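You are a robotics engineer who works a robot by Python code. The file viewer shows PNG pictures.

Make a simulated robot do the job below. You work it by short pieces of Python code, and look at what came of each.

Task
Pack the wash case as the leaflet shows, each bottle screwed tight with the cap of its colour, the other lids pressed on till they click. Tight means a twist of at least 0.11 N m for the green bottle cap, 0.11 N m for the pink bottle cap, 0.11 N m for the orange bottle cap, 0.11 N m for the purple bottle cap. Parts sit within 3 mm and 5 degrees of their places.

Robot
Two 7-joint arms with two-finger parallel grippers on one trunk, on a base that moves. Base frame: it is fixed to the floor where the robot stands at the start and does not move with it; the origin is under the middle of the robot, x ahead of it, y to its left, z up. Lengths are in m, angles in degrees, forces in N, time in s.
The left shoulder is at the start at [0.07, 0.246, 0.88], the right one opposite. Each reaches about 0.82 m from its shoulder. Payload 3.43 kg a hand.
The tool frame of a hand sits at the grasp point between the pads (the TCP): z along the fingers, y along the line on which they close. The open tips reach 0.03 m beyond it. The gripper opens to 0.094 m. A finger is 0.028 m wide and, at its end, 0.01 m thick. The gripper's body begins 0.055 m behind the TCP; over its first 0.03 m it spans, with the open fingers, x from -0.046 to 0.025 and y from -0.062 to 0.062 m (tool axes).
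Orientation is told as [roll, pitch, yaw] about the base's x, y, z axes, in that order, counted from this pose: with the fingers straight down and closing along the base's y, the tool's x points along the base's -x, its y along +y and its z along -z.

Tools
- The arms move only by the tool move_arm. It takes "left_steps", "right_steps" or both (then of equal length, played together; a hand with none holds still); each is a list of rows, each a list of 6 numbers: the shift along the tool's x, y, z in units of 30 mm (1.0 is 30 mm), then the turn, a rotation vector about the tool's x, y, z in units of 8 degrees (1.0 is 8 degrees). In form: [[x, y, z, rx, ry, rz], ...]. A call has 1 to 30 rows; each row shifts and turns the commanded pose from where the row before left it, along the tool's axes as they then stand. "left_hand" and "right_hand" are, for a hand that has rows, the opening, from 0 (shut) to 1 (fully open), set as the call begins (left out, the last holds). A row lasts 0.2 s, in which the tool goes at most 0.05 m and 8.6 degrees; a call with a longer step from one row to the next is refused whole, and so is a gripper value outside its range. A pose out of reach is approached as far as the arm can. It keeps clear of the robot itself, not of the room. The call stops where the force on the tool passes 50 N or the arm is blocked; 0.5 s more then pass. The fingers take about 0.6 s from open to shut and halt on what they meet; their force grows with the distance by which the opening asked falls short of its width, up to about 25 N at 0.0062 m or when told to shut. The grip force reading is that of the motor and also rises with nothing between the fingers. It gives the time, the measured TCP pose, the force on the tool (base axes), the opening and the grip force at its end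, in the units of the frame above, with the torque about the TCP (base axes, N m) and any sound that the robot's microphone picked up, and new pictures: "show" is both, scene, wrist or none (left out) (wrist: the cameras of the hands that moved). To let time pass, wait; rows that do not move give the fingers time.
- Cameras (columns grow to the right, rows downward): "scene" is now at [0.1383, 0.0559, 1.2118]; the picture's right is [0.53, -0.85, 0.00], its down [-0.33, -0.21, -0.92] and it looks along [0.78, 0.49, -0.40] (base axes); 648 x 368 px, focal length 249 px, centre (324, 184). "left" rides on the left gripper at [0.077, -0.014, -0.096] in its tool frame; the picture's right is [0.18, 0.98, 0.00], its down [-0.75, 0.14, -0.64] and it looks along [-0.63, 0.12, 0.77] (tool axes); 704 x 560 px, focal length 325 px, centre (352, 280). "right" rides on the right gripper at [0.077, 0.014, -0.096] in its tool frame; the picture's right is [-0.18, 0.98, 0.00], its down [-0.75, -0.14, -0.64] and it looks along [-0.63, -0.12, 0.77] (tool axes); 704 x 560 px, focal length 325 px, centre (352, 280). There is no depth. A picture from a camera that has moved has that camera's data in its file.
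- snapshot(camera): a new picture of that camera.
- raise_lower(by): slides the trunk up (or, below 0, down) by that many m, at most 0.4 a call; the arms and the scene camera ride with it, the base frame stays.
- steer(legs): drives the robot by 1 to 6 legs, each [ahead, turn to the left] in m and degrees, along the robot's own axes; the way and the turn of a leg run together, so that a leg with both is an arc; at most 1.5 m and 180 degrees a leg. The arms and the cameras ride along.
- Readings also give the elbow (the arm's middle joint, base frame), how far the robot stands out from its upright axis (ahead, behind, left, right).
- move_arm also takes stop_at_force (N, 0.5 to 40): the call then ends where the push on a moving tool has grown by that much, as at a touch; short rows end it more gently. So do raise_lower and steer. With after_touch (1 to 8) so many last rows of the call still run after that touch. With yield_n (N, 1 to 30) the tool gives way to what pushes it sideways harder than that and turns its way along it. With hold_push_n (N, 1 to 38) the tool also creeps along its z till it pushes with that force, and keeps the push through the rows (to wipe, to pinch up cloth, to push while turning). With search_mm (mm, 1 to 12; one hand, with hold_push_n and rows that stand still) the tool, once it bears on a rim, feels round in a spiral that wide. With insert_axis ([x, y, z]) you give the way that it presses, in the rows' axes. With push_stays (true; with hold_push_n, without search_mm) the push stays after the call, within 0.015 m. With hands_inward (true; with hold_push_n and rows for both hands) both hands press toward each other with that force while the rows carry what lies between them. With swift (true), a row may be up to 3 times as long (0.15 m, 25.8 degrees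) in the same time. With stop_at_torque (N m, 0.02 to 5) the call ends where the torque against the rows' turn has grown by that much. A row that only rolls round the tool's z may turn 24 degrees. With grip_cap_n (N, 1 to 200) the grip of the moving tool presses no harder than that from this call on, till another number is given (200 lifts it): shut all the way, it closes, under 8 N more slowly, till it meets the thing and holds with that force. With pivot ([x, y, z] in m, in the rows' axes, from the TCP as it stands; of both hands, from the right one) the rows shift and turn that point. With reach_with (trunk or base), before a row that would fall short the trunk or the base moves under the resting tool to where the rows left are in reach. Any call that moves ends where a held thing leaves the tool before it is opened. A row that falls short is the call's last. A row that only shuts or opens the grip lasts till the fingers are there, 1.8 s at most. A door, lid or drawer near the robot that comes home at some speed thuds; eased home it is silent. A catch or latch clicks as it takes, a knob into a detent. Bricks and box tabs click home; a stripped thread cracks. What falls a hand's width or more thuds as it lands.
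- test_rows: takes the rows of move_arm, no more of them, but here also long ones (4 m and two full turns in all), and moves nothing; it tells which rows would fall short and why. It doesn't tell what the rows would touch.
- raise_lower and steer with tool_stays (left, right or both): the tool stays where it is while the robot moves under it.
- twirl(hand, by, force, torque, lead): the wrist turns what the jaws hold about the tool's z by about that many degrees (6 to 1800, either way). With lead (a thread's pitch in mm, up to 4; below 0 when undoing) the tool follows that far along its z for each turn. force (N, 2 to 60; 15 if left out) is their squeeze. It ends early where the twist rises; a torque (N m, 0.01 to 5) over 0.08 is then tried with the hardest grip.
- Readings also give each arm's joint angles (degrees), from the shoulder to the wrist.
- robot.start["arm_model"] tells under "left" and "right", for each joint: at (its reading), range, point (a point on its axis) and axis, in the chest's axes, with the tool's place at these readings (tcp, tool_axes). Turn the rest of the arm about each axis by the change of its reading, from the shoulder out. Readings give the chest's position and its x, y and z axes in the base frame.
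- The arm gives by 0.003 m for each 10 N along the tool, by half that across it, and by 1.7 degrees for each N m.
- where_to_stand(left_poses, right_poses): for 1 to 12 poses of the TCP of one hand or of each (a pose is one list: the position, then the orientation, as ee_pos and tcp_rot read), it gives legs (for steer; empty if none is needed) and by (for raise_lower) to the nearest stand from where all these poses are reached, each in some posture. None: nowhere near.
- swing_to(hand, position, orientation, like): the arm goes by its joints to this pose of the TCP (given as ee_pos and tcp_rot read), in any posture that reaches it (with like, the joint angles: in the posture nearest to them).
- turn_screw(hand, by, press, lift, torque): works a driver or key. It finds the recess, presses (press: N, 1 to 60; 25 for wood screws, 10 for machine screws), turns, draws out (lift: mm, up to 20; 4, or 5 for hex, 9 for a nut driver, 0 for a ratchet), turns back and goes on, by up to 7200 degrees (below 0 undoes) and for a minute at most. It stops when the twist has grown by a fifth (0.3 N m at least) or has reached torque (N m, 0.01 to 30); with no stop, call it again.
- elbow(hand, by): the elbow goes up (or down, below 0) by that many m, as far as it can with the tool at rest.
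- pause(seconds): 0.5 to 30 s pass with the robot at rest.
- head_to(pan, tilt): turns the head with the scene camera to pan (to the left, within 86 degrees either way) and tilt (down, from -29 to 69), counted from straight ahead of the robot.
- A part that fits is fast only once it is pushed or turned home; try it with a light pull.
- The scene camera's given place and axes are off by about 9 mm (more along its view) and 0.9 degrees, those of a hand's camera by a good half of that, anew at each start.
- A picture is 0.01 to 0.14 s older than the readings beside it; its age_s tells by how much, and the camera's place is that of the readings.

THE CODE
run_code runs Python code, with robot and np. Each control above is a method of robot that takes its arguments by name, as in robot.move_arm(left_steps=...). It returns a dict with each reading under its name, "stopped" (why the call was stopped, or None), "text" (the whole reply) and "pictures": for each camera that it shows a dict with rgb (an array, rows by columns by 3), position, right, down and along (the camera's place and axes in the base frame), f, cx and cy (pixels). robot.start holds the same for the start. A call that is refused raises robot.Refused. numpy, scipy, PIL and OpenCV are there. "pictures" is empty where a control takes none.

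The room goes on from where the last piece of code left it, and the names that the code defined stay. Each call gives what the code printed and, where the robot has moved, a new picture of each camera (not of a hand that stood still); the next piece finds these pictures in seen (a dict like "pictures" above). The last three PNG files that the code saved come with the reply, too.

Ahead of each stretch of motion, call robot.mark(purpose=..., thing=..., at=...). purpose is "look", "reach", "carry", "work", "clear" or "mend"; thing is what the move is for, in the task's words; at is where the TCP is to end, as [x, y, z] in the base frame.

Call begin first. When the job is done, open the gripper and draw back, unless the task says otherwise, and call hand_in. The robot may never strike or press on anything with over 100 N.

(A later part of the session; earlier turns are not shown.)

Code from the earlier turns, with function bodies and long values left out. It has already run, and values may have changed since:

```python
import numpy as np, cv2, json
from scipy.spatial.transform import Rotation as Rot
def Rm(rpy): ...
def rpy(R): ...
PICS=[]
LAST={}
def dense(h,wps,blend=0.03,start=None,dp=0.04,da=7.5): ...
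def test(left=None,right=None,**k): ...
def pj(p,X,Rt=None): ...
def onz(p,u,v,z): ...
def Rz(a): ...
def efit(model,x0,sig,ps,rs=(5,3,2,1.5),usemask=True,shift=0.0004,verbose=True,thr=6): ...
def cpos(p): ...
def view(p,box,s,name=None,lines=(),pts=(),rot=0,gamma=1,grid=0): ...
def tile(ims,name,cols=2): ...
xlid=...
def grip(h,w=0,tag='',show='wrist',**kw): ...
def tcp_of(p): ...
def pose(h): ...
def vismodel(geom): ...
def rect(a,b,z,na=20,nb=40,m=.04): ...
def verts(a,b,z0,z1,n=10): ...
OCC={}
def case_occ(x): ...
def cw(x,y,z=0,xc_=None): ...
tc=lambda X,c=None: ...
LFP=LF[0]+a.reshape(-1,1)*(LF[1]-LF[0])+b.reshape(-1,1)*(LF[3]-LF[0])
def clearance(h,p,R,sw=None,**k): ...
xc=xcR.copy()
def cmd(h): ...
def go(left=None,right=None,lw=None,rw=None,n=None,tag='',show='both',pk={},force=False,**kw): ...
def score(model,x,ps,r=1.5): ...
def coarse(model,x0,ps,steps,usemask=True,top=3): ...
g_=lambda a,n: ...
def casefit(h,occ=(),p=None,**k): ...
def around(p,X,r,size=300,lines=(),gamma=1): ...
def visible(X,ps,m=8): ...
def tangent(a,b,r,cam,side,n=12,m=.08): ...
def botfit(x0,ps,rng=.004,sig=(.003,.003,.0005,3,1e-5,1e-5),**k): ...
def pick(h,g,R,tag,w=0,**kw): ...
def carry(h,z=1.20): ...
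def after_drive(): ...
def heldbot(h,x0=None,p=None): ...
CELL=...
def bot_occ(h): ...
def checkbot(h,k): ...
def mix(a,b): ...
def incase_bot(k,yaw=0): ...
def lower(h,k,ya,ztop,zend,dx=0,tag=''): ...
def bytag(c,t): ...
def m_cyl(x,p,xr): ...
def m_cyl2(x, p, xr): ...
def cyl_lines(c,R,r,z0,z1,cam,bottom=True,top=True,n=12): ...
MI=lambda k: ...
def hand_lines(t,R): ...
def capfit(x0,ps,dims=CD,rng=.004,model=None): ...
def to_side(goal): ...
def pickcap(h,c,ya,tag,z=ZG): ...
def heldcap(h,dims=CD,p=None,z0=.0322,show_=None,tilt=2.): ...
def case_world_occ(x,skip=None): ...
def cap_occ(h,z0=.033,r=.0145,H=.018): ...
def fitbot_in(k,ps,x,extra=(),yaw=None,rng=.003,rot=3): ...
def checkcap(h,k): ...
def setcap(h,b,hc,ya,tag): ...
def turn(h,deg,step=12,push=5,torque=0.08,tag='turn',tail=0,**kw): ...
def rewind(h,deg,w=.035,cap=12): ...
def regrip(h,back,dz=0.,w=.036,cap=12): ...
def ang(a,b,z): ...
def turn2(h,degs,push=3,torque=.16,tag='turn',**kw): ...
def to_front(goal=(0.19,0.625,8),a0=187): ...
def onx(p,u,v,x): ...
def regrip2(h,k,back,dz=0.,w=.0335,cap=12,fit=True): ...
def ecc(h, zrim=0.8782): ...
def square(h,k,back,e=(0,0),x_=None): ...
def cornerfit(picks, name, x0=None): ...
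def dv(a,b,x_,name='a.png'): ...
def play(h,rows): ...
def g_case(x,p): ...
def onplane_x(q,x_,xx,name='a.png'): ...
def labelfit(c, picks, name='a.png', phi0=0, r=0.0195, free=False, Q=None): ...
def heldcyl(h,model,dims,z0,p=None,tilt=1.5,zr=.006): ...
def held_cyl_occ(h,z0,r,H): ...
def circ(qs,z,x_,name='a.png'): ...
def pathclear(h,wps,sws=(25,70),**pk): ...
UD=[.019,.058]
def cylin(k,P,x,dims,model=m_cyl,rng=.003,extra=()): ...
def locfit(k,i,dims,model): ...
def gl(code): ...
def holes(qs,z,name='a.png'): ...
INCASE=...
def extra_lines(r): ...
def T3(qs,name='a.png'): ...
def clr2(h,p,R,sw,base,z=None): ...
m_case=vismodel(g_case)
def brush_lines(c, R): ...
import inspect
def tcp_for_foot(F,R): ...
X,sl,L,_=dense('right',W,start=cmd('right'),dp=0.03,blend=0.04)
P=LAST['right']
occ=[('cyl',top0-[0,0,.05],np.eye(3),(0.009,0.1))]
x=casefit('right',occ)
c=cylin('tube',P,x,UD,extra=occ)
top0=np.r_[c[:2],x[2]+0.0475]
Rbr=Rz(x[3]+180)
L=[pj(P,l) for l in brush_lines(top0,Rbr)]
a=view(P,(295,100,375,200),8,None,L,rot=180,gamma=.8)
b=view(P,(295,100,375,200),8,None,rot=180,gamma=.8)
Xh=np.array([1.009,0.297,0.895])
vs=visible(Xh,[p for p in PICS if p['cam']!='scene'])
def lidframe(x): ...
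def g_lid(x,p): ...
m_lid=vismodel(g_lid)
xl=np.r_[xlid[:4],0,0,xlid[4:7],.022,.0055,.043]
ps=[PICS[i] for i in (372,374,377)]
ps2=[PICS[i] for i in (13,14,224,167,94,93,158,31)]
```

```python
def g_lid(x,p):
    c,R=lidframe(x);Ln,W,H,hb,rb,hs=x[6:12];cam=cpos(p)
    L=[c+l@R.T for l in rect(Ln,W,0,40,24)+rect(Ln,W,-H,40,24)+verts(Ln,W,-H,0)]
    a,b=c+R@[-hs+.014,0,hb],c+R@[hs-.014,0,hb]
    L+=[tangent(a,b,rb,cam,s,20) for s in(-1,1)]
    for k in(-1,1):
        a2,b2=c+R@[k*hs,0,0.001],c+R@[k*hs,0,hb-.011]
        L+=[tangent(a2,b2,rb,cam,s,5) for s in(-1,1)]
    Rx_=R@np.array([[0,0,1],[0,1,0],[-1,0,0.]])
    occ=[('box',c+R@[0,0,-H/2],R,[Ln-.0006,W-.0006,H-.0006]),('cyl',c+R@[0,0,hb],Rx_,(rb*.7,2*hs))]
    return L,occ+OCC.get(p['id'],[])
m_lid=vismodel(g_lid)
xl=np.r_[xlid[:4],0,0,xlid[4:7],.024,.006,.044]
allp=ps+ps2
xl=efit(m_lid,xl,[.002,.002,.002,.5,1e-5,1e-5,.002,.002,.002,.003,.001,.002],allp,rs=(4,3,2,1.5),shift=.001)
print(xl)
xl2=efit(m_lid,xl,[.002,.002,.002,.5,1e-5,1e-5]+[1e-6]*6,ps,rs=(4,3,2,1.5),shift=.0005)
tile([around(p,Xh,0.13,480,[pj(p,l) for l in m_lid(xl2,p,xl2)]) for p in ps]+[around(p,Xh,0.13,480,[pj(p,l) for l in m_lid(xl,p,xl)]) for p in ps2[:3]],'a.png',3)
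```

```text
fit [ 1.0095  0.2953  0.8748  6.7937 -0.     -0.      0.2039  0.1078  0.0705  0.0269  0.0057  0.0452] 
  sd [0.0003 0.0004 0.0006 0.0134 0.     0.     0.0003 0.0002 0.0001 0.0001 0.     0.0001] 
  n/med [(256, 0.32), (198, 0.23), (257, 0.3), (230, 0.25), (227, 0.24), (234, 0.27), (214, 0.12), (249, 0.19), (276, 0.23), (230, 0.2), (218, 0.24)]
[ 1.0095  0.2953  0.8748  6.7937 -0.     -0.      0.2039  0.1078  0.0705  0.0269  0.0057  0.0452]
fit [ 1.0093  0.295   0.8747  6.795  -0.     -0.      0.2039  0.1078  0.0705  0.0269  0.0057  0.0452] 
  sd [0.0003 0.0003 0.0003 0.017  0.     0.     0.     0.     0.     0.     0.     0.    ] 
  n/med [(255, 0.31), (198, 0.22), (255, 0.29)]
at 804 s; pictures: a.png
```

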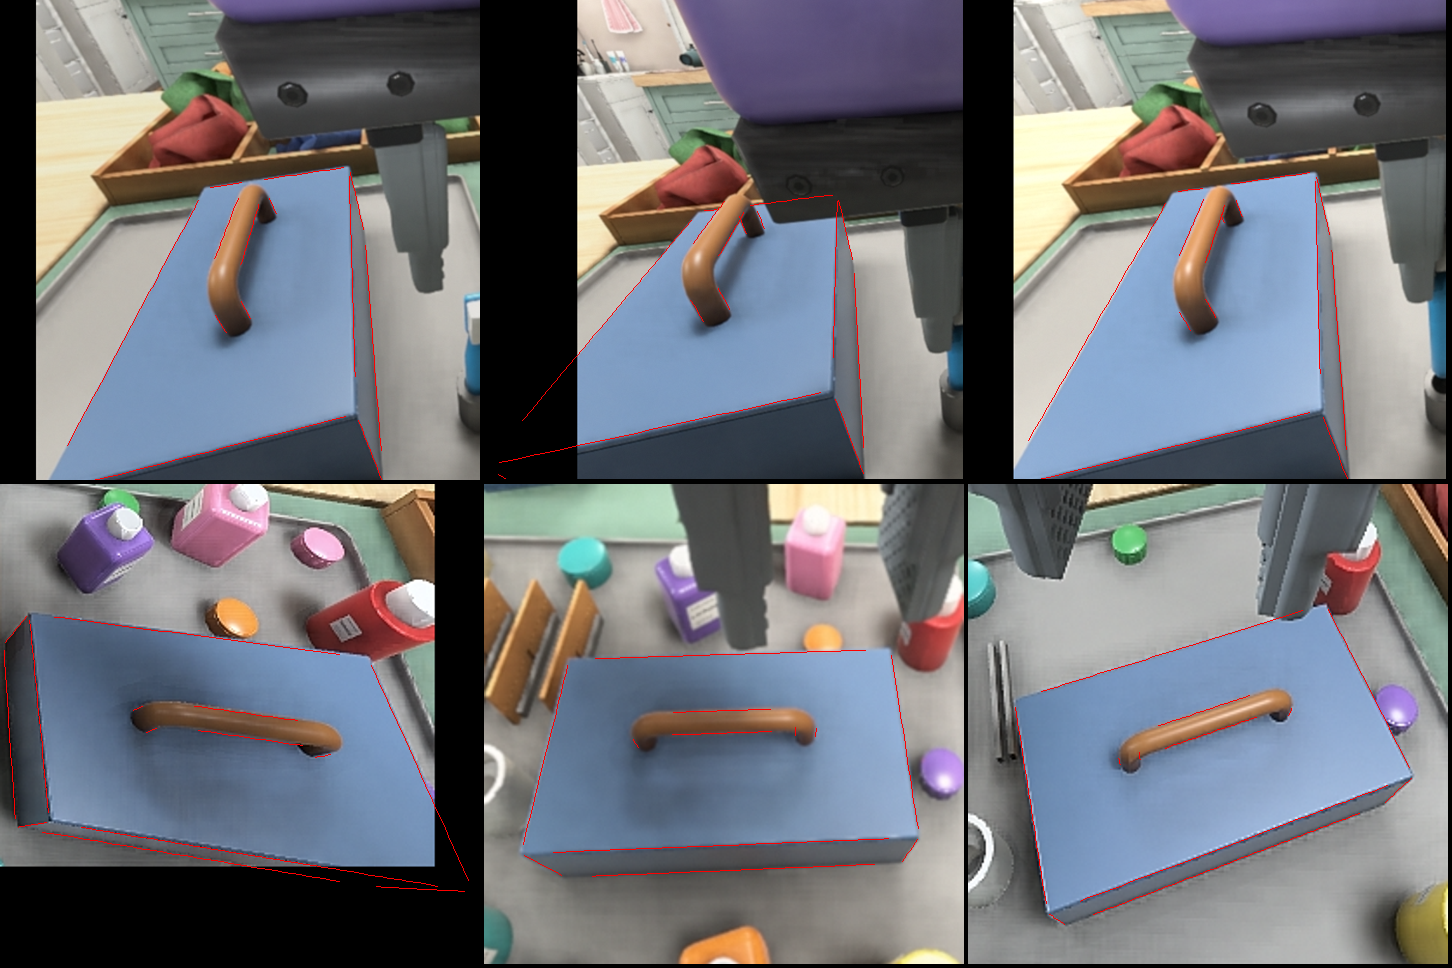

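```python
xl=xl2.copy()
Rg=Rm([0,-14,xl[3]])
cl,Rl=lidframe(xl)
pg=cl+Rl@[-0.001,0,0.0355];print(pg)
p0,R0=cmd('right')
W=[((0.82,0.60,1.01),Rm([0,-14,12.5])),(pg+[-0.03,0.035,0.075],Rg),(pg+[0,0,0.045],Rg)]
test(right=W+[(pg,Rg)],blend=0.05)
pathclear('right',W+[(pg,Rg)],blend=0.05)
Rp=Rm([0,-14,x[3]+90]);pp=cw(0,-0.001,-0.0104+0.0705+0.0355,x);print(pp)
for sw in(10,30,50,70): print(clearance('right',pp,Rp,sw=sw),clearance('right',pp+[0,0,.075],Rp,sw=sw))
test(right=[(pp+[0,0,0.075],Rp),(pp-[0,0,0.012],Rp)])
```

```text
[1.0083 0.2948 0.9102]
every row is in reach
[(0.121, 'fore'), (0.096, 'cam'), (0.068, 'cam'), (0.066, 'cam'), (0.094, 'cam'), (0.126, 'cam'), (0.132, 'fore'), (0.115, 'fore'), (0.064, 'upper')]
[0.7529 0.6491 0.9543]
(np.float64(0.098), 'hand', 10, array([136.,  19.,  -6., 108.,  18., -30., -90.]), np.float64(0.0)) (np.float64(0.111), 'hand', 10, array([149.,  17.,  -8., 112.,  17., -40., -82.]), np.float64(0.0))
(np.float64(0.098), 'hand', 30, array([137.,  36.,   4., 108., -24., -33., -56.]), np.float64(0.0)) (np.float64(0.111), 'hand', 30, array([150.,  34.,   1., 112., -16., -43., -55.]), np.float64(0.0))
(np.float64(0.098), 'hand', 50, array([132.,  53.,  18., 108., -49., -46., -34.]), np.float64(0.0)) (np.float64(0.111), 'hand', 50, array([147.,  52.,  13., 112., -39., -55., -34.]), np.float64(0.0))
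(np.float64(0.098), 'fore', 70, array([114.,  68.,  44., 108., -62., -63., -22.]), np.float64(0.0)) (np.float64(0.111), 'hand', 70, array([133.,  68.,  35., 112., -52., -71., -20.]), np.float64(0.0))
every row is in reach
at 804 s; pictures: scene
```

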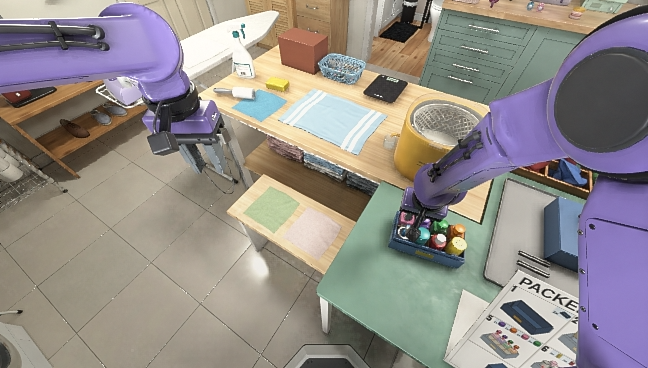

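```python
PA=LAST['right'];xA=x.copy()
robot.mark(purpose='reach',thing='wash case lid',at=[float(v) for v in pg])
r=go(right=W,rw=0.04,tag='prelid',pk=dict(blend=0.05));extra_lines(r)
P=LAST['right']
xl3=efit(m_lid,xl,[.002,.002,.002,.5,1e-5,1e-5]+[1e-6]*6,[P],rs=(4,3,2,1.5),shift=1e-6)
view(P,(0,0,704,560),1.5,'a.png',[pj(P,l) for l in m_lid(xl3,P,xl3)],rot=180)
print('tcp',pose('right')[0],'cmd',cmd('right')[0])
```

```text
t 807.6 stopped:  base [0.1902, 0.6276, 34.8]
  right [1.0097, 0.2936, 0.957] [0.0, -13.9, 7.2] F [0.9, 0.4, 0.3] M [-0.03, 0.0, 0.02] w 0.0403 g 0.0 elb [0.6596, 0.3668, 1.2626] q [106, 56, 0, 37, 7, -59, -7]
[]
fit [ 1.0086  0.2952  0.8751  6.8734 -0.     -0.      0.2039  0.1078  0.0705  0.0269  0.0057  0.0452] 
  sd [0.0002 0.     0.0001 0.0463 0.     0.     0.     0.     0.     0.     0.     0.    ] 
  n/med [(127, 0.22)]
tcp [1.0093 0.294  0.957 ] cmd [1.0087 0.2946 0.9558]
at 808 s; pictures: scene, right, a.png
```

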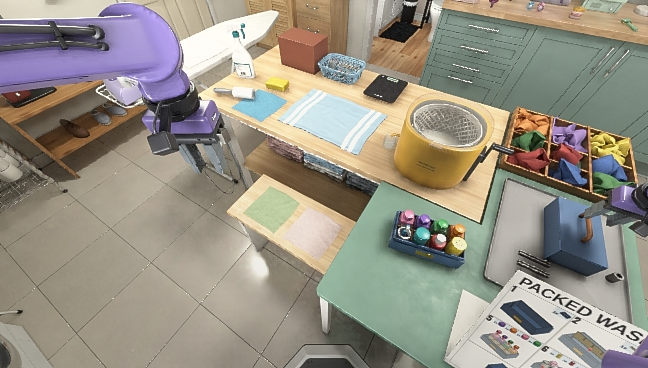

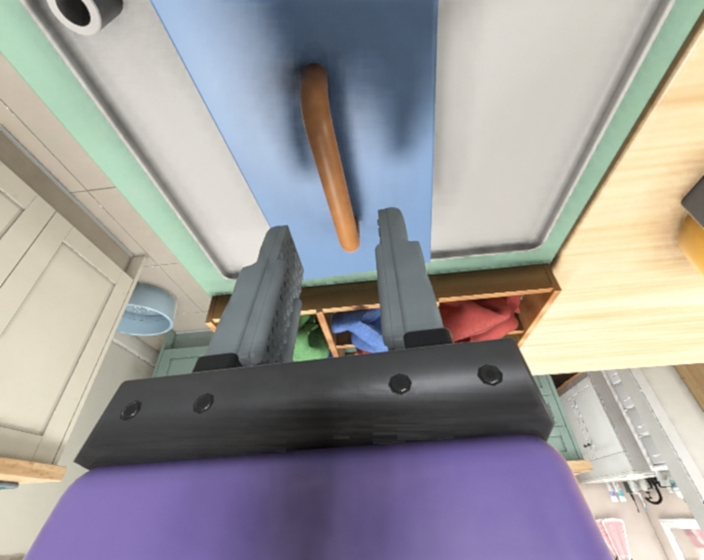

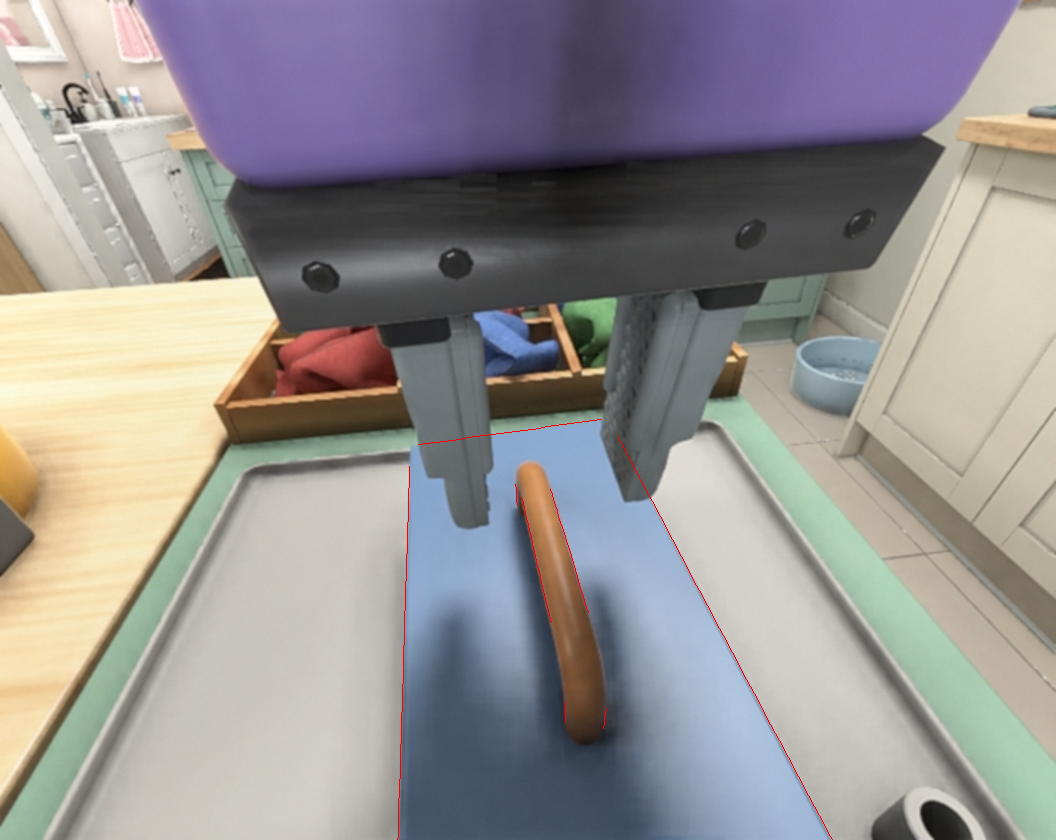

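```python
SREF=LAST['scene']
cl,Rl=lidframe(xl3);Rg=Rm([0,-14,6.83])
pg=cl+Rl@[-0.001,0,0.036]-0.5*(pose('right')[0]-cmd('right')[0])
r=go(right=[(pg,Rg)],tag='atlid',pk=dict(dp=0.012),show='wrist',stop_at_force=6);extra_lines(r)
PAT=LAST['right']
if not r['stopped']:
    r=grip('right',0,tag='griplid');extra_lines(r)
P=LAST['right']
xl4=efit(m_lid,xl3,[.002,.002,.002,.5,.3,.3]+[1e-6]*6,[P],rs=(4,3,2,1.5),shift=1e-6)
view(P,(0,0,704,560),1.5,'a.png',[pj(P,l) for l in m_lid(xl4,P,xl4)],rot=180)
t,R=tcp_of(P);c4,R4=lidframe(xl4);print('tcp in lid',R4.T@(t-c4)*1e3,rpy(R4.T@R))
```

```text
t 810.0 stopped:  base [0.1902, 0.6276, 34.8]
  right [1.0079, 0.2958, 0.9111] [0.0, -13.9, 7.2] F [-0.1, 1.8, 0.0] M [-0.02, 0.0, 0.04] w 0.0403 g 0.1 elb [0.6603, 0.3723, 1.2251] q [93, 55, 7, 30, 12, -58, -10]
[]
t 810.6 stopped:  base [0.1902, 0.6276, 34.8]
  right [1.008, 0.2956, 0.9107] [-0.1, -14.0, 6.7] F [-0.5, -0.4, -0.5] M [0.1, -0.1, -0.02] w 0.0113 g 25.0 elb [0.6663, 0.3746, 1.2277] q [93, 55, 7, 30, 12, -58, -10]
  extra {'right_mean force': [-0.09, -0.16, 0.3]}
[]
fit [ 1.0085  0.2961  0.8749  6.5949 -0.2708 -0.1511  0.2039  0.1078  0.0705  0.0269  0.0057  0.0452] 
  sd [0.0002 0.     0.0001 0.0361 0.1177 0.0676 0.     0.     0.     0.     0.     0.    ] 
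  n/med [(86, 0.1)]
tcp in lid [-0.4818 -0.304  36.3682] [  0.166  -13.7774  -0.0095]
at 811 s; pictures: scene, right, a.png
```

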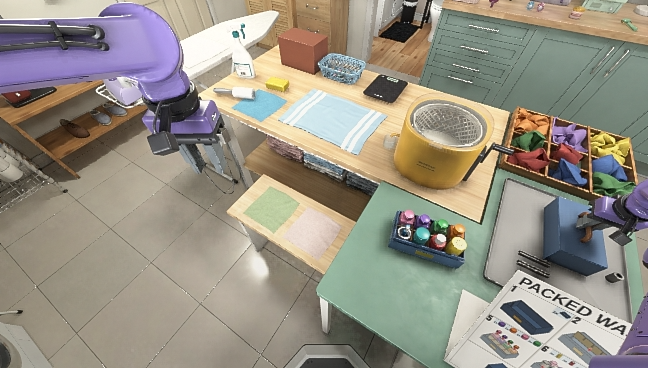

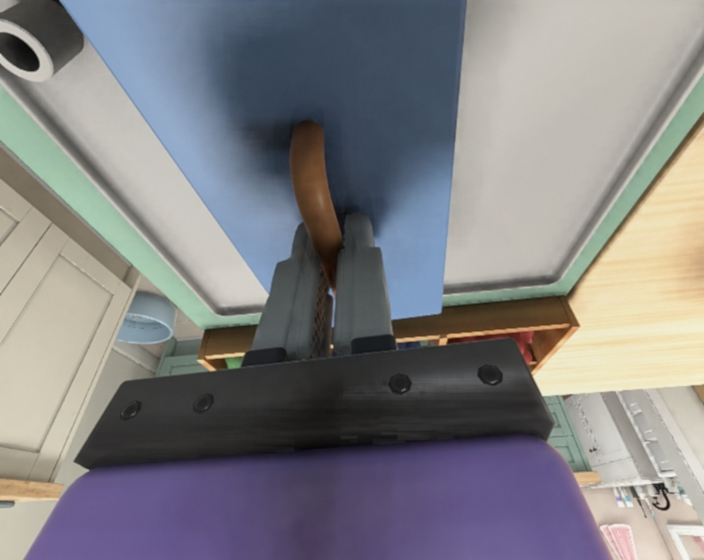

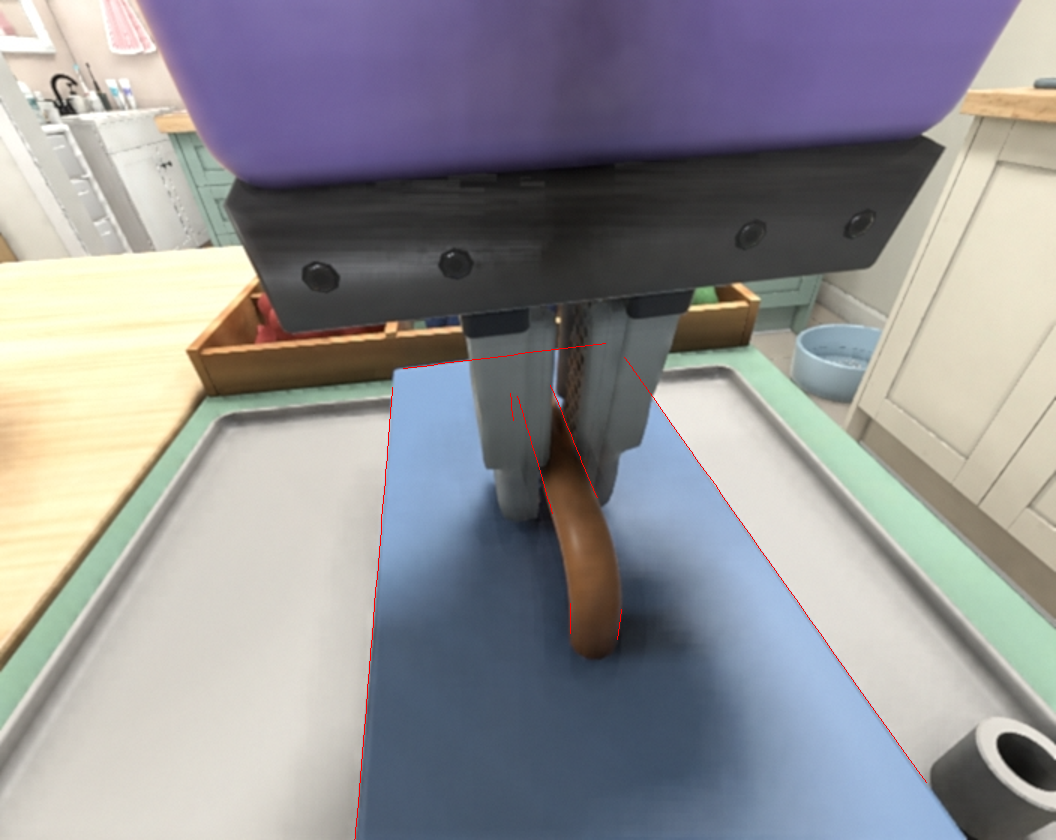

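```python
PG=LAST['right']
def item_lines(x):
    L=[];R=Rz(x[3])
    for k in('pink','purple','green','orange'):
        c=cw(*CELL[k],0,x);L+=[c+l@R.T for l in rect(.038,.038,.014,6,6)]+[circ(c+[0,0,.035],R,.0135)]
    L+=[circ(cw(*CELL['tube'],.0045,x),R,.019),circ(cw(*CELL['teal'],.033,x),R,.0195),circ(cw(*CELL['red'],.015,x),R,.0193),circ(cw(*CELL['red'],.034,x),R,.0124),circ(cw(*CELL['yellow'],.032,x),R,.0197)]
    return L
view(PA,(50,30,420,290),4,'a.png',[pj(PA,l) for l in item_lines(xA)+m_case(xA,PA,xA)],rot=180,gamma=.8)
```

```text
at 811 s; pictures: a.png
```

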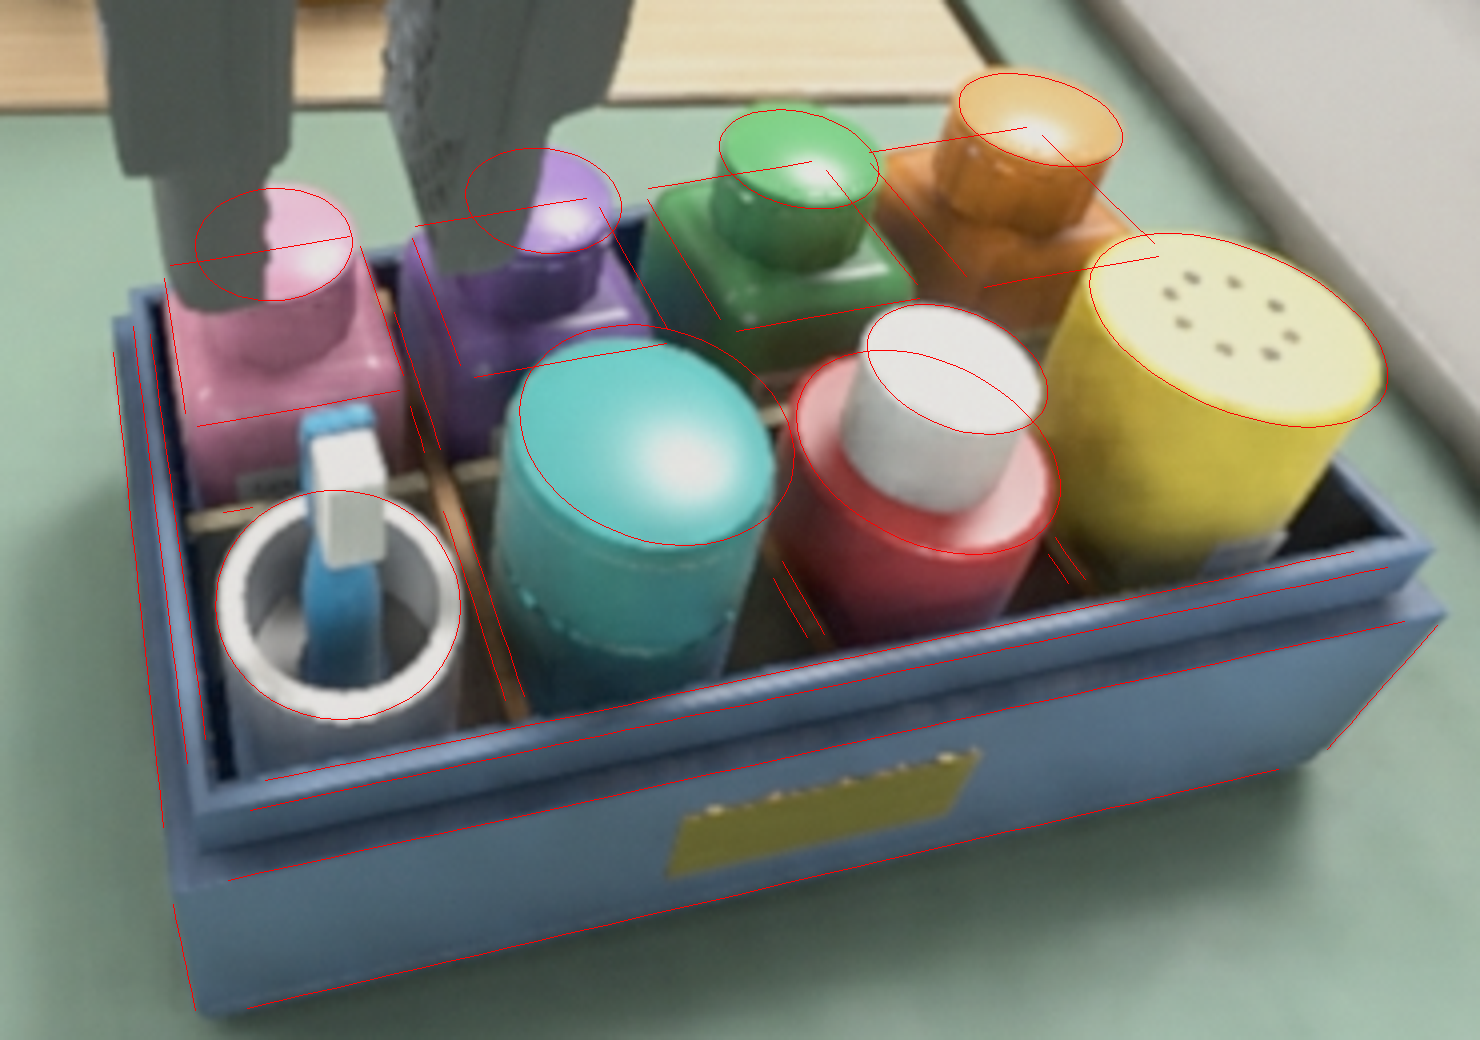

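```python
S=LAST['scene']
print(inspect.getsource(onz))
for uv in((400,172),(420,185),(440,187),(462,180)): print(uv,onz(S,uv,0.80).round(3))
t,R=tcp_of(PG);c4,R4=lidframe(np.r_[xl4[:4],0,0]);LH=(R.T@(c4-t),R.T@R4)   # lid top centre and axes in the tool frame
print(LH)
def tcp_for_lid(c,yaw): 
    R=Rz(yaw)@LH[1].T;return c-R@LH[0],R
xc=np.r_[0.7525,0.6505,0.8592,15.59,xc[4:]]
ph,Rp=tcp_for_lid(cw(0,0,0.068+0.0705),xc[3]+90);print(ph,rpy(Rp))
p0,R0=cmd('right')
W1=[(p0+[0,0,0.05],R0)]
W=[(p0+[0,0,0.045],R0),((0.975,0.34,1.02),Rm([0,-14,20])),((0.84,0.53,1.04),Rm([0,-14,85])),(ph,Rp)]
test(right=W,dp=0.022,da=5);pathclear('right',W,dp=0.022,da=5)
X,sl,L,_=dense('right',W,start=cmd('right'),dp=0.022,da=5);print(L)
for i in range(0,801,80):
    Rr=sl(L*i/800*.99999).as_matrix();cc=X[i]+Rr@LH[0];Q=np.vstack([cc+l@(Rr@LH[1]).T for l in rect(.204,.108,-.0705,10,6,0)+rect(.204,.108,0,10,6,0)])
    print(X[i].round(3),round(rpy(Rr)[2]),'bottom',Q[:,2].min().round(3),'leaflet',min(np.linalg.norm(LFP-q,axis=1).min() for q in Q).round(3),'crank',np.linalg.norm(Q-[1.104,.553,.965],axis=1).min().round(3),'xmax',Q[Q[:,1]>.55][:,0].max().round(3) if (Q[:,1]>.55).any() else None)
```

```text
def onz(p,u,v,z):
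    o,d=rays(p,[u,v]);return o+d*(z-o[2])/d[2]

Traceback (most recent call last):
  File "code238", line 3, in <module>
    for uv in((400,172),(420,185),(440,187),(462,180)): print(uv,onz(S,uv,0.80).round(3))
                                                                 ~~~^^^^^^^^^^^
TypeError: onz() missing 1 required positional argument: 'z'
at 811 s; pictures: none, as the robot has not moved
```

```python
for uv in((400,172),(420,185),(440,187),(462,180)): print(uv,onz(S,*uv,0.80).round(3))
t,R=tcp_of(PG);c4,R4=lidframe(np.r_[xl4[:4],0,0]);LH=(R.T@(c4-t),R.T@R4)   # lid top centre and axes in the tool frame
print(LH)
def tcp_for_lid(c,yaw): 
    R=Rz(yaw)@LH[1].T;return c-R@LH[0],R
xc=np.r_[0.7525,0.6505,0.8592,15.59,xc[4:]]
ph,Rp=tcp_for_lid(cw(0,0,0.068+0.0705),xc[3]+90);print(ph,rpy(Rp))
p0,R0=cmd('right')
W=[(p0+[0,0,0.045],R0),((0.975,0.34,1.02),Rm([0,-14,20])),((0.84,0.53,1.04),Rm([0,-14,85])),(ph,Rp)]
test(right=W,dp=0.022,da=5);pathclear('right',W,dp=0.022,da=5)
X,sl,L,_=dense('right',W,start=cmd('right'),dp=0.022,da=5);print(L)
for i in range(0,801,80):
    Rr=sl(L*i/800*.99999).as_matrix();cc=X[i]+Rr@LH[0];Q=np.vstack([cc+l@(Rr@LH[1]).T for l in rect(.204,.108,-.0705,10,6,0)+rect(.204,.108,0,10,6,0)])
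    print(X[i].round(3),round(rpy(Rr)[2]),'bottom',Q[:,2].min().round(3),'leaflet',min(np.linalg.norm(LFP-q,axis=1).min() for q in Q).round(3),'crank',np.linalg.norm(Q-[1.104,.553,.965],axis=1).min().round(3),'xmax',Q[Q[:,1]>.55][:,0].max().round(3) if (Q[:,1]>.55).any() else None)
```

```text
(400, 172) [0.977 0.832 0.8  ]
(420, 185) [0.961 0.745 0.8  ]
(440, 187) [0.994 0.681 0.8  ]
(462, 180) [1.073 0.625 0.8  ]
(array([0.0082, 0.0002, 0.0354]), array([[-0.9706, -0.001 , -0.2407],
       [-0.0005,  1.    , -0.0019],
       [ 0.2407, -0.0017, -0.9706]]))
[0.7528 0.65   1.0341] [ -0.113  -13.9283 105.647 ]
every row is in reach
[(0.066, 'upper'), (0.115, 'upper'), (0.148, 'fore'), (0.155, 'fore'), (0.157, 'cam'), (0.148, 'hand'), (0.12, 'hand'), (0.103, 'hand'), (0.113, 'hand')]
25.615115610294602
[1.008 0.296 0.911] 7 bottom 0.804 leaflet 0.309 crank 0.211 xmax None
[1.003 0.303 0.965] 9 bottom 0.858 leaflet 0.277 crank 0.185 xmax None
[0.981 0.332 1.007] 17 bottom 0.9 leaflet 0.236 crank 0.145 xmax None
[0.956 0.367 1.023] 29 bottom 0.916 leaflet 0.206 crank 0.125 xmax None
[0.93  0.404 1.027] 42 bottom 0.92 leaflet 0.183 crank 0.129 xmax None
[0.903 0.441 1.031] 55 bottom 0.924 leaflet 0.166 crank 0.118 xmax 0.918
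[0.876 0.479 1.035] 68 bottom 0.928 leaflet 0.154 crank 0.143 xmax 0.965
[0.85  0.516 1.038] 80 bottom 0.931 leaflet 0.145 crank 0.194 xmax 0.92
[0.819 0.559 1.039] 90 bottom 0.932 leaflet 0.134 crank 0.234 xmax 0.873
[0.786 0.604 1.036] 98 bottom 0.929 leaflet 0.119 crank 0.257 xmax 0.847
[0.753 0.65  1.034] 106 bottom 0.927 leaflet 0.112 crank 0.274 xmax 0.832
at 811 s; pictures: scene
```

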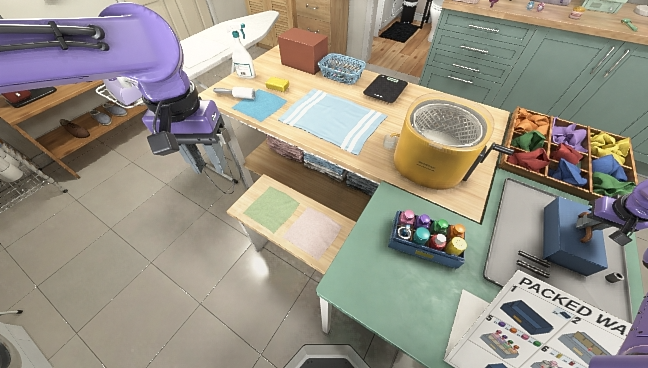

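```python
robot.mark(purpose='carry',thing='wash case lid',at=[float(v) for v in ph-[0,0,0.0784]])
r=go(right=W[:1],tag='liftlid',pk=dict(dp=0.012),show='wrist');extra_lines(r)
def lid_in_hand(P,save='a.png'):
    t,R=tcp_of(P);c=t+R@LH[0];Rl=R@LH[1];yaw=np.degrees(np.arctan2(Rl[1,0],Rl[0,0]));e=Rot.from_matrix(Rz(yaw).T@Rl).as_euler('xyz',degrees=True)
    x0=np.r_[c,yaw,e[:2],xl[6:]];OCC[P['id']]=[('box',t+R@[0,0,-0.02],R,[.028,.036,.098])]
    xf=efit(m_lid,x0,[.001,.0005,.002,.3,1.5,1]+[1e-6]*6,[P],rs=(4,3,2,1.5),shift=1e-6,verbose=False)
    c4,R4=lidframe(xf);print('lid',xf[:6],'tcp in lid',R4.T@(t-c4)*1e3,rpy(R4.T@R),'score',score(m_lid,xf,[P]))
    if save: view(P,(0,0,704,560),1.5,save,[pj(P,l) for l in m_lid(xf,P,xf)],rot=180)
    return xf
lid_in_hand(PG,None);xf=lid_in_hand(LAST['right'])
```

```text
t 812.4 stopped:  base [0.1902, 0.6276, 34.8]
  right [1.0078, 0.2969, 0.956] [-0.1, -14.0, 6.7] F [-1.3, 0.4, -1.2] M [0.02, 0.03, -0.02] w 0.0113 g 25.5 elb [0.6597, 0.3674, 1.27] q [108, 56, -2, 39, 6, -58, -7]
[]
lid [ 1.0085  0.2962  0.8748  6.604  -0.4409 -0.2171] tcp in lid [-0.3795 -0.4687 36.4001] [  0.341  -13.7111  -0.0597] score 0.4565895916088385
lid [ 1.0083  0.2976  0.9199  6.6292 -0.4809 -0.2785] tcp in lid [-0.2192 -0.5266 36.3711] [  0.405  -13.6568  -0.1046] score 0.45496793052179724
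at 812 s; pictures: scene, right, a.png
```

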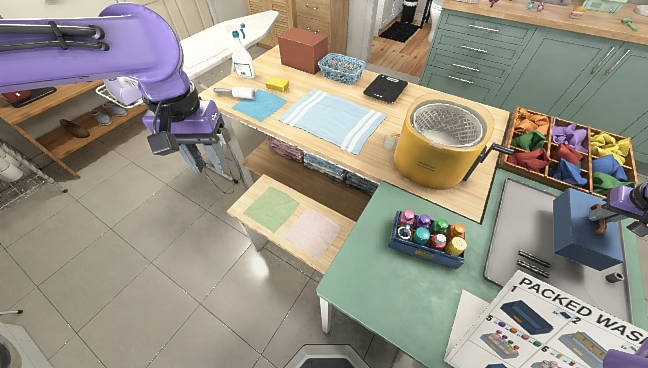

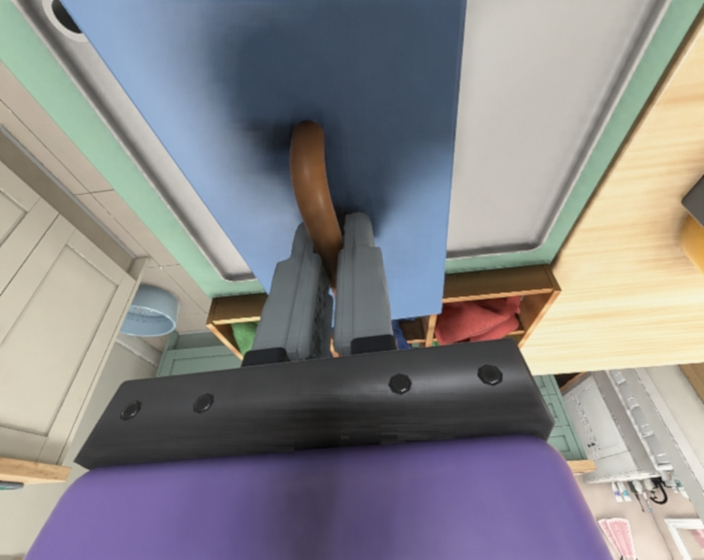

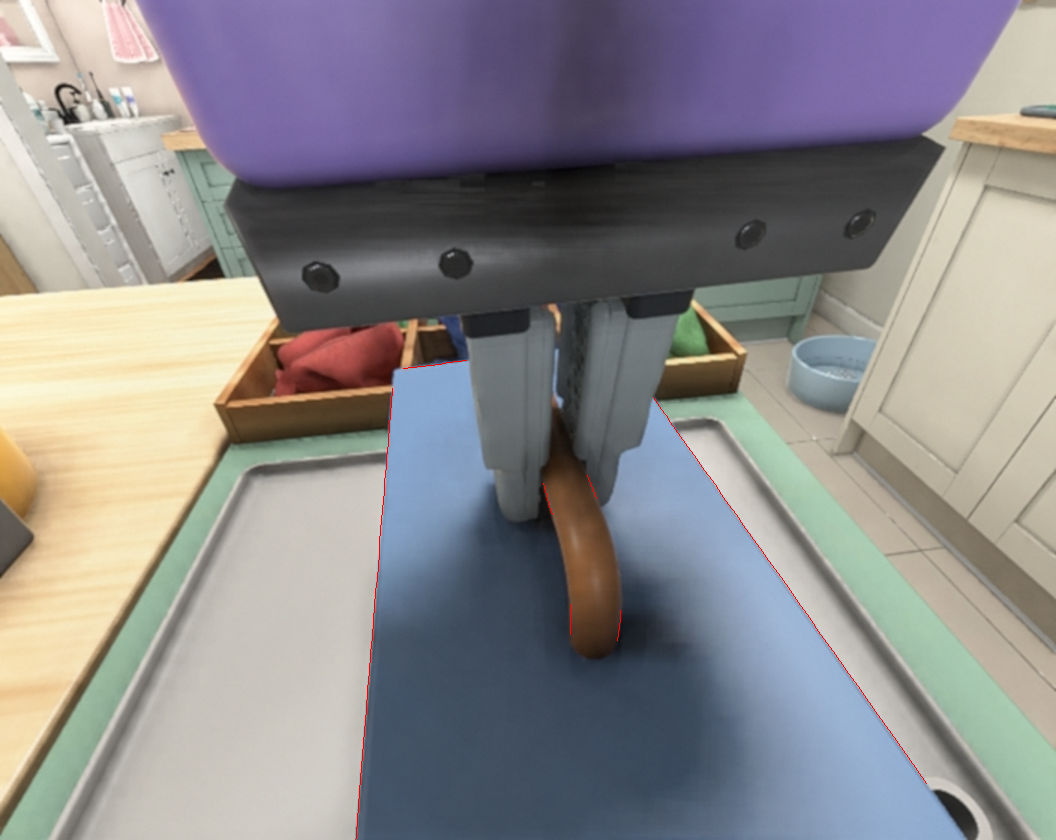

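```python
W2=[((0.985,0.327,1.01),Rm([0,-14,15])),((0.84,0.53,1.045),Rm([0,-14,85])),(ph,Rp)]
r=go(right=W2,tag='hoverlid',pk=dict(dp=0.022,da=5));extra_lines(r)
xf=lid_in_hand(LAST['right'])
S=LAST['scene']
tile([view(SREF,(370,130,500,290),5),view(S,(370,130,500,290),5)],'b.png')
```

```text
t 818.8 stopped:  base [0.1902, 0.6276, 34.8]
  right [0.7527, 0.6491, 1.0325] [0.0, -13.7, 105.6] F [0.2, 0.3, -1.8] M [-0.03, -0.01, 0.0] w 0.0113 g 25.8 elb [0.6104, 0.3901, 1.4214] q [150, 42, 6, 112, -28, -48, -44]
[]
lid [  0.7526   0.6496   0.9961 105.5325  -0.2271   0.2426] tcp in lid [-0.8219 -0.3004 36.6281] [  0.2366 -13.9423   0.0272] score 0.42883504721837784
at 819 s; pictures: scene, right, a.png, b.png
```

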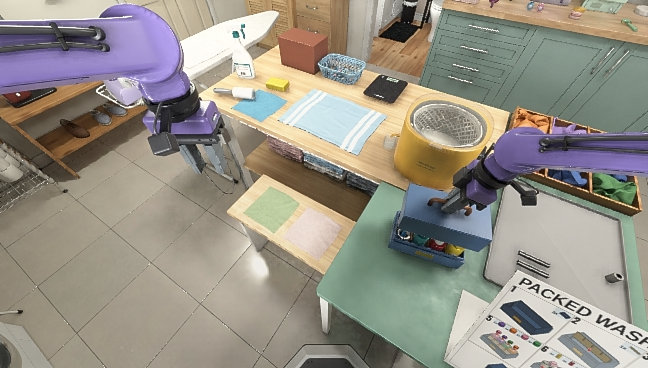

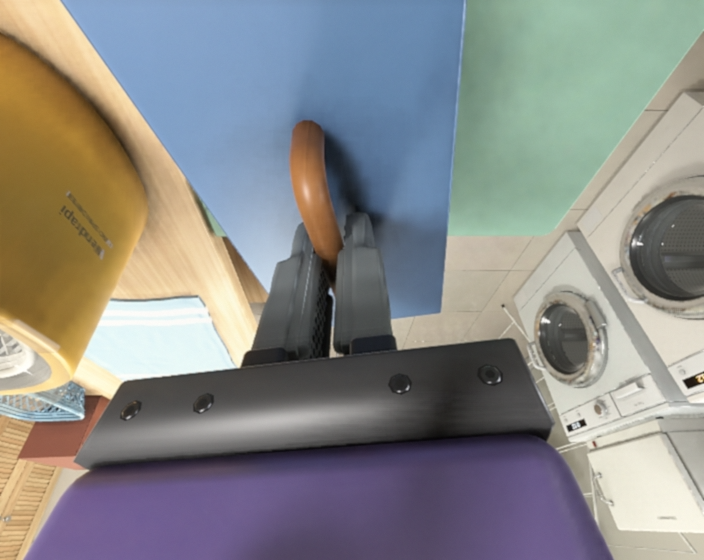

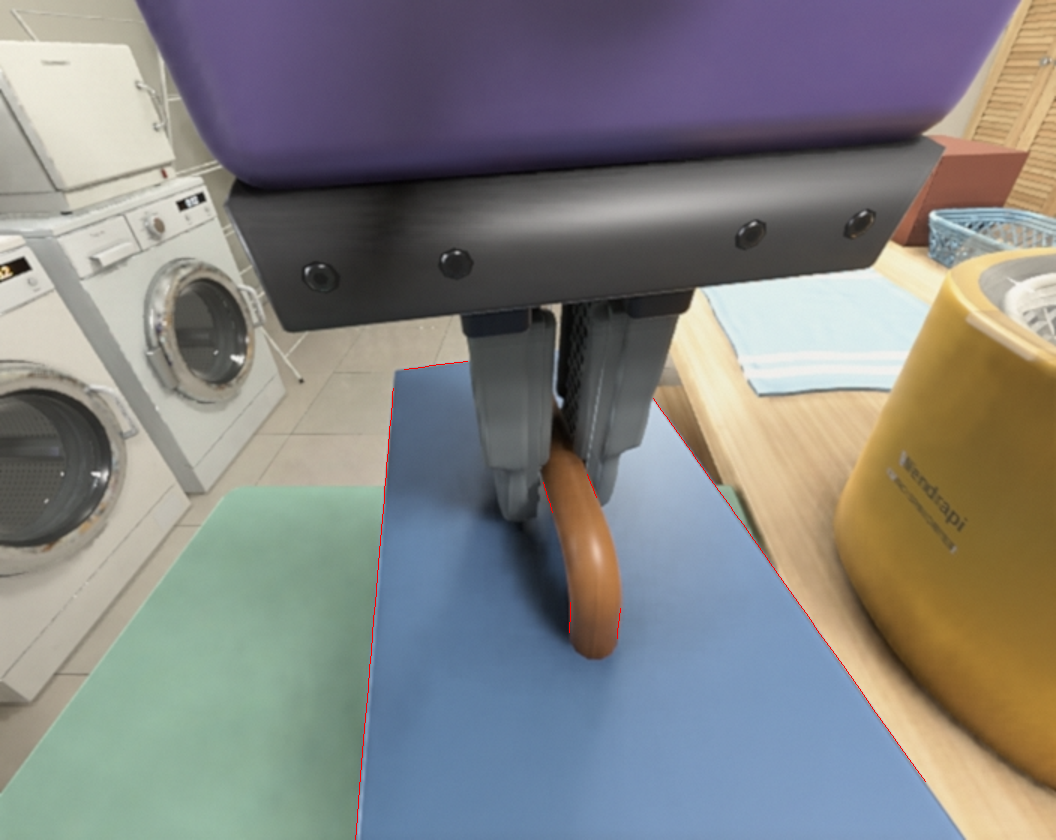

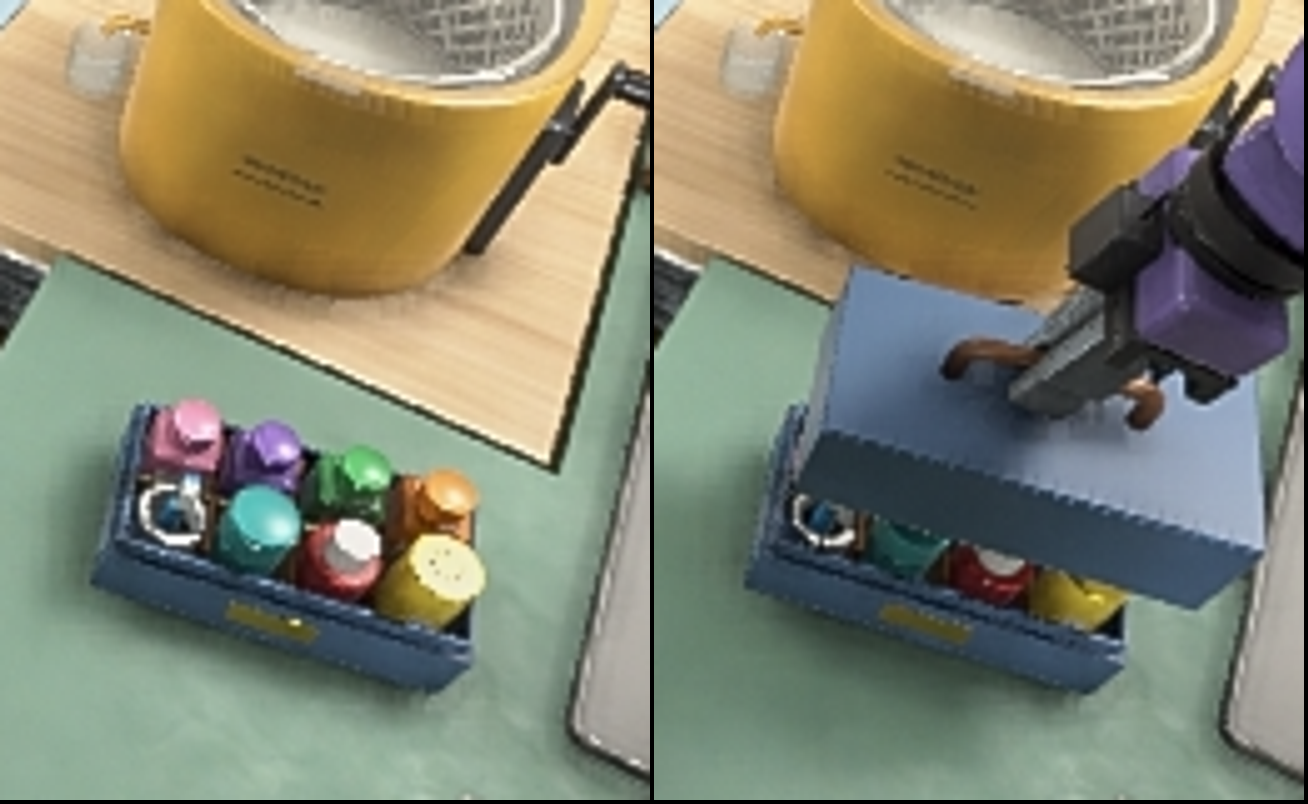

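```python
def g_caseout(x,p):
    c=x[:3];R=Rz(x[3]);Wl,Ll,Wi,Li,Wo,Lo,hl,H,hf=x[4:13]
    L=rect(Wo,Lo,-hl)+rect(Wo,Lo,-H)+verts(Wo,Lo,-H,-hl)+rect(Wi,Li,0)
    return [c+l@R.T for l in L],case_occ(x)+OCC.get(p['id'],[])+[(o[0],c+R@o[1],R@o[2],o[3]) for o in INCASE]
def scene_rel(S,xf,save='b.png',box=(375,165,505,285)):
    m_co=vismodel(g_caseout);ml=vismodel(g_lid)
    t,R=pose('right');cl,Rl=lidframe(xf)
    hand=[('box',t+R@[0,0,-0.02],R,[.03,.05,.10]),('box',t+R@[0,0,-0.11],R,[.09,.13,.11]),('box',t+R@[.075,0,-0.11],R,[.06,.07,.07])]
    OCC[S['id']]=hand+[('box',cl+Rl@[0,0,-xf[8]/2],Rl,xf[6:9]+[.002,.002,0])]
    a=coarse(m_co,xc,[S],{0:g_(.008,17),1:g_(.008,17)},usemask=False)
    a=efit(m_co,a,[.003,.003,1e-6,.5]+[1e-6]*9,[S],rs=(1.5,1.2,1),shift=1e-6,usemask=False,verbose=False)
    La=[pj(S,l) for l in m_co(a,S,a)]
    OCC[S['id']]=hand
    b=coarse(ml,xf,[S],{0:g_(.008,17),1:g_(.008,17)},usemask=False)
    b=efit(ml,b,[.003,.003,1e-6,.5,1e-6,1e-6]+[1e-6]*6,[S],rs=(1.5,1.2,1),shift=1e-6,usemask=False,verbose=False)
    print('case',a[:4],'lid',b[:4],'\nlid in case (scene)',tc(b[:3],a)*1e3,round(b[3]-90-a[3],2),' (hand)',tc(xf[:3])*1e3,round(xf[3]-90-xc[3],2))
    tile([view(S,box,6.5,None,La+[pj(S,l) for l in ml(b,S,b)]),view(S,box,6.5)],save);return a,b
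a,b=scene_rel(LAST['scene'],xf)
```

```text
case [ 0.7534  0.6509  0.8592 15.7521] lid [  0.753    0.6503   0.9961 105.6605] 
lid in case (scene) [ -0.5689  -0.4718 136.8502] -0.09  (hand) [ -0.183   -0.8748 136.8502] -0.06
at 819 s; pictures: b.png
```

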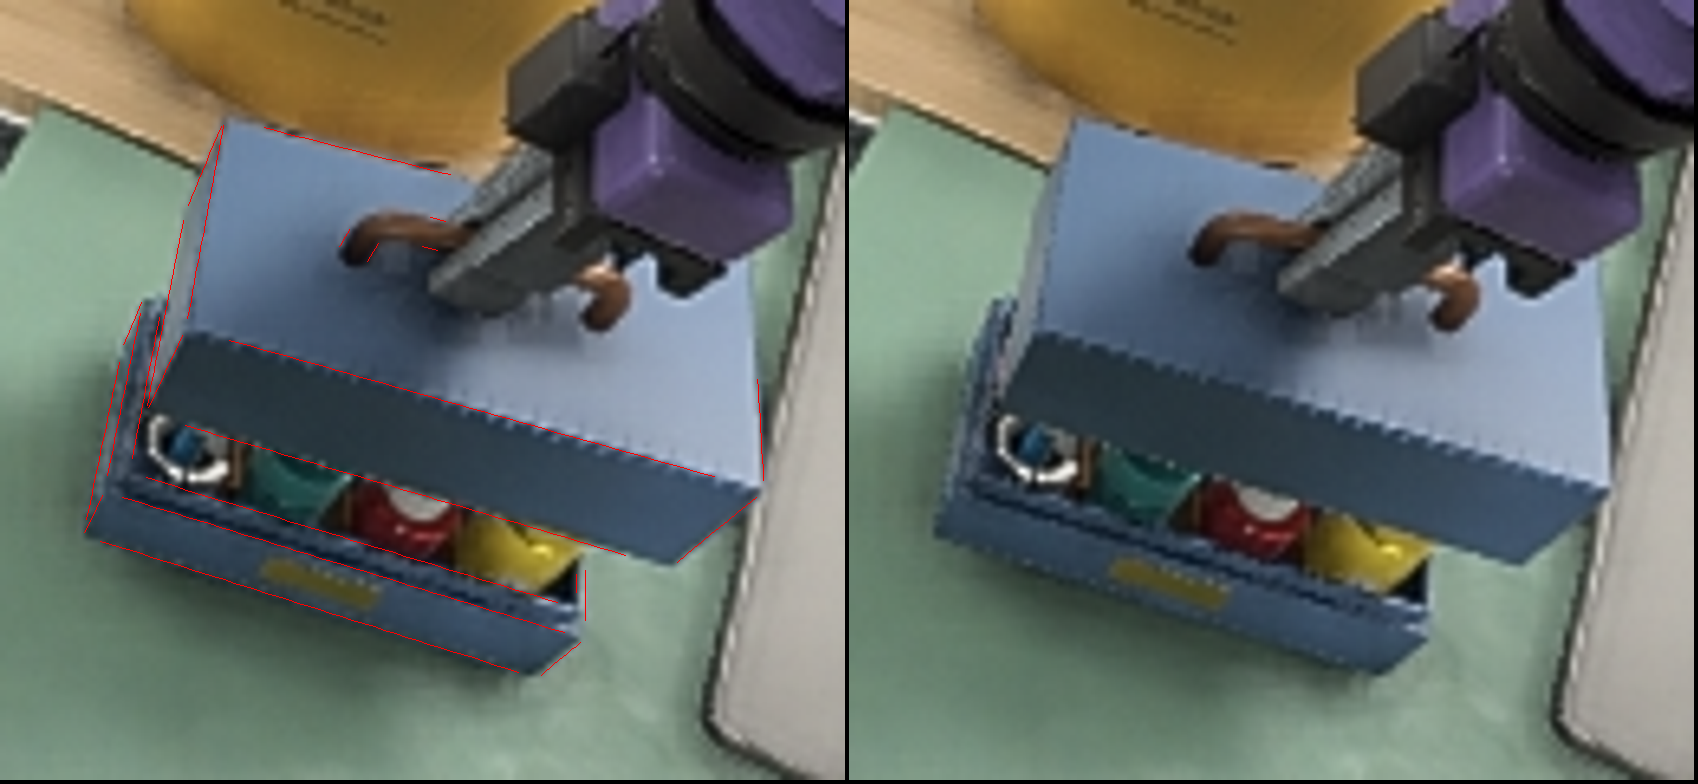

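```python
p0,R0=cmd('right');print(p0,pose('right')[0])
d=Rz(xc[3])@[0.0003,0.0004,0]
W3=[(p0+d+[0,0,-0.02],R0),(p0+d+[0,0,-0.082],R0)]
r=go(right=W3,tag='setlid',pk=dict(dp=0.004,blend=0.004),stop_at_force=3);extra_lines(r)
xf=lid_in_hand(LAST['right'],None);print('lid bottom above lip mm',(xf[2]-xf[8]-xc[2])*1e3)
a,b=scene_rel(LAST['scene'],xf)
```

```text
[0.7528 0.6497 1.0337] [0.7529 0.649  1.0327]
t 823.8 stopped: stopped in row 23 (right hand): the force on the tool changed by as much as was asked; the base [0.1903, 0.6276, 34.8]
  right [0.754, 0.6504, 0.9567] [-0.2, -13.8, 105.8] F [-0.4, -0.4, -0.9] M [-0.02, 0.01, 0.01] w 0.0113 g 25.2 elb [0.6384, 0.4124, 1.3902] q [137, 41, 8, 109, -33, -36, -48]
["stopped in row 23 (right hand): the force on the tool changed by as much as was asked; the commanded pose now lies on the row's line, as far along as the tool got"]
lid [  0.7534   0.6504   0.9213 105.623    0.2417  -0.1011] tcp in lid [-0.4269 -0.2835 36.5791] [ -0.4273 -13.7586   0.2116] score 0.44331516559035805
lid bottom above lip mm -8.406168890479515
case [ 0.7539  0.6511  0.8592 15.7835] lid [  0.7538   0.6514   0.9213 105.7354] 
lid in case (scene) [-0.0427  0.2718 62.0647] -0.05  (hand) [ 0.8216 -0.3109 62.0647] 0.03
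at 824 s; pictures: scene, right, b.png
```

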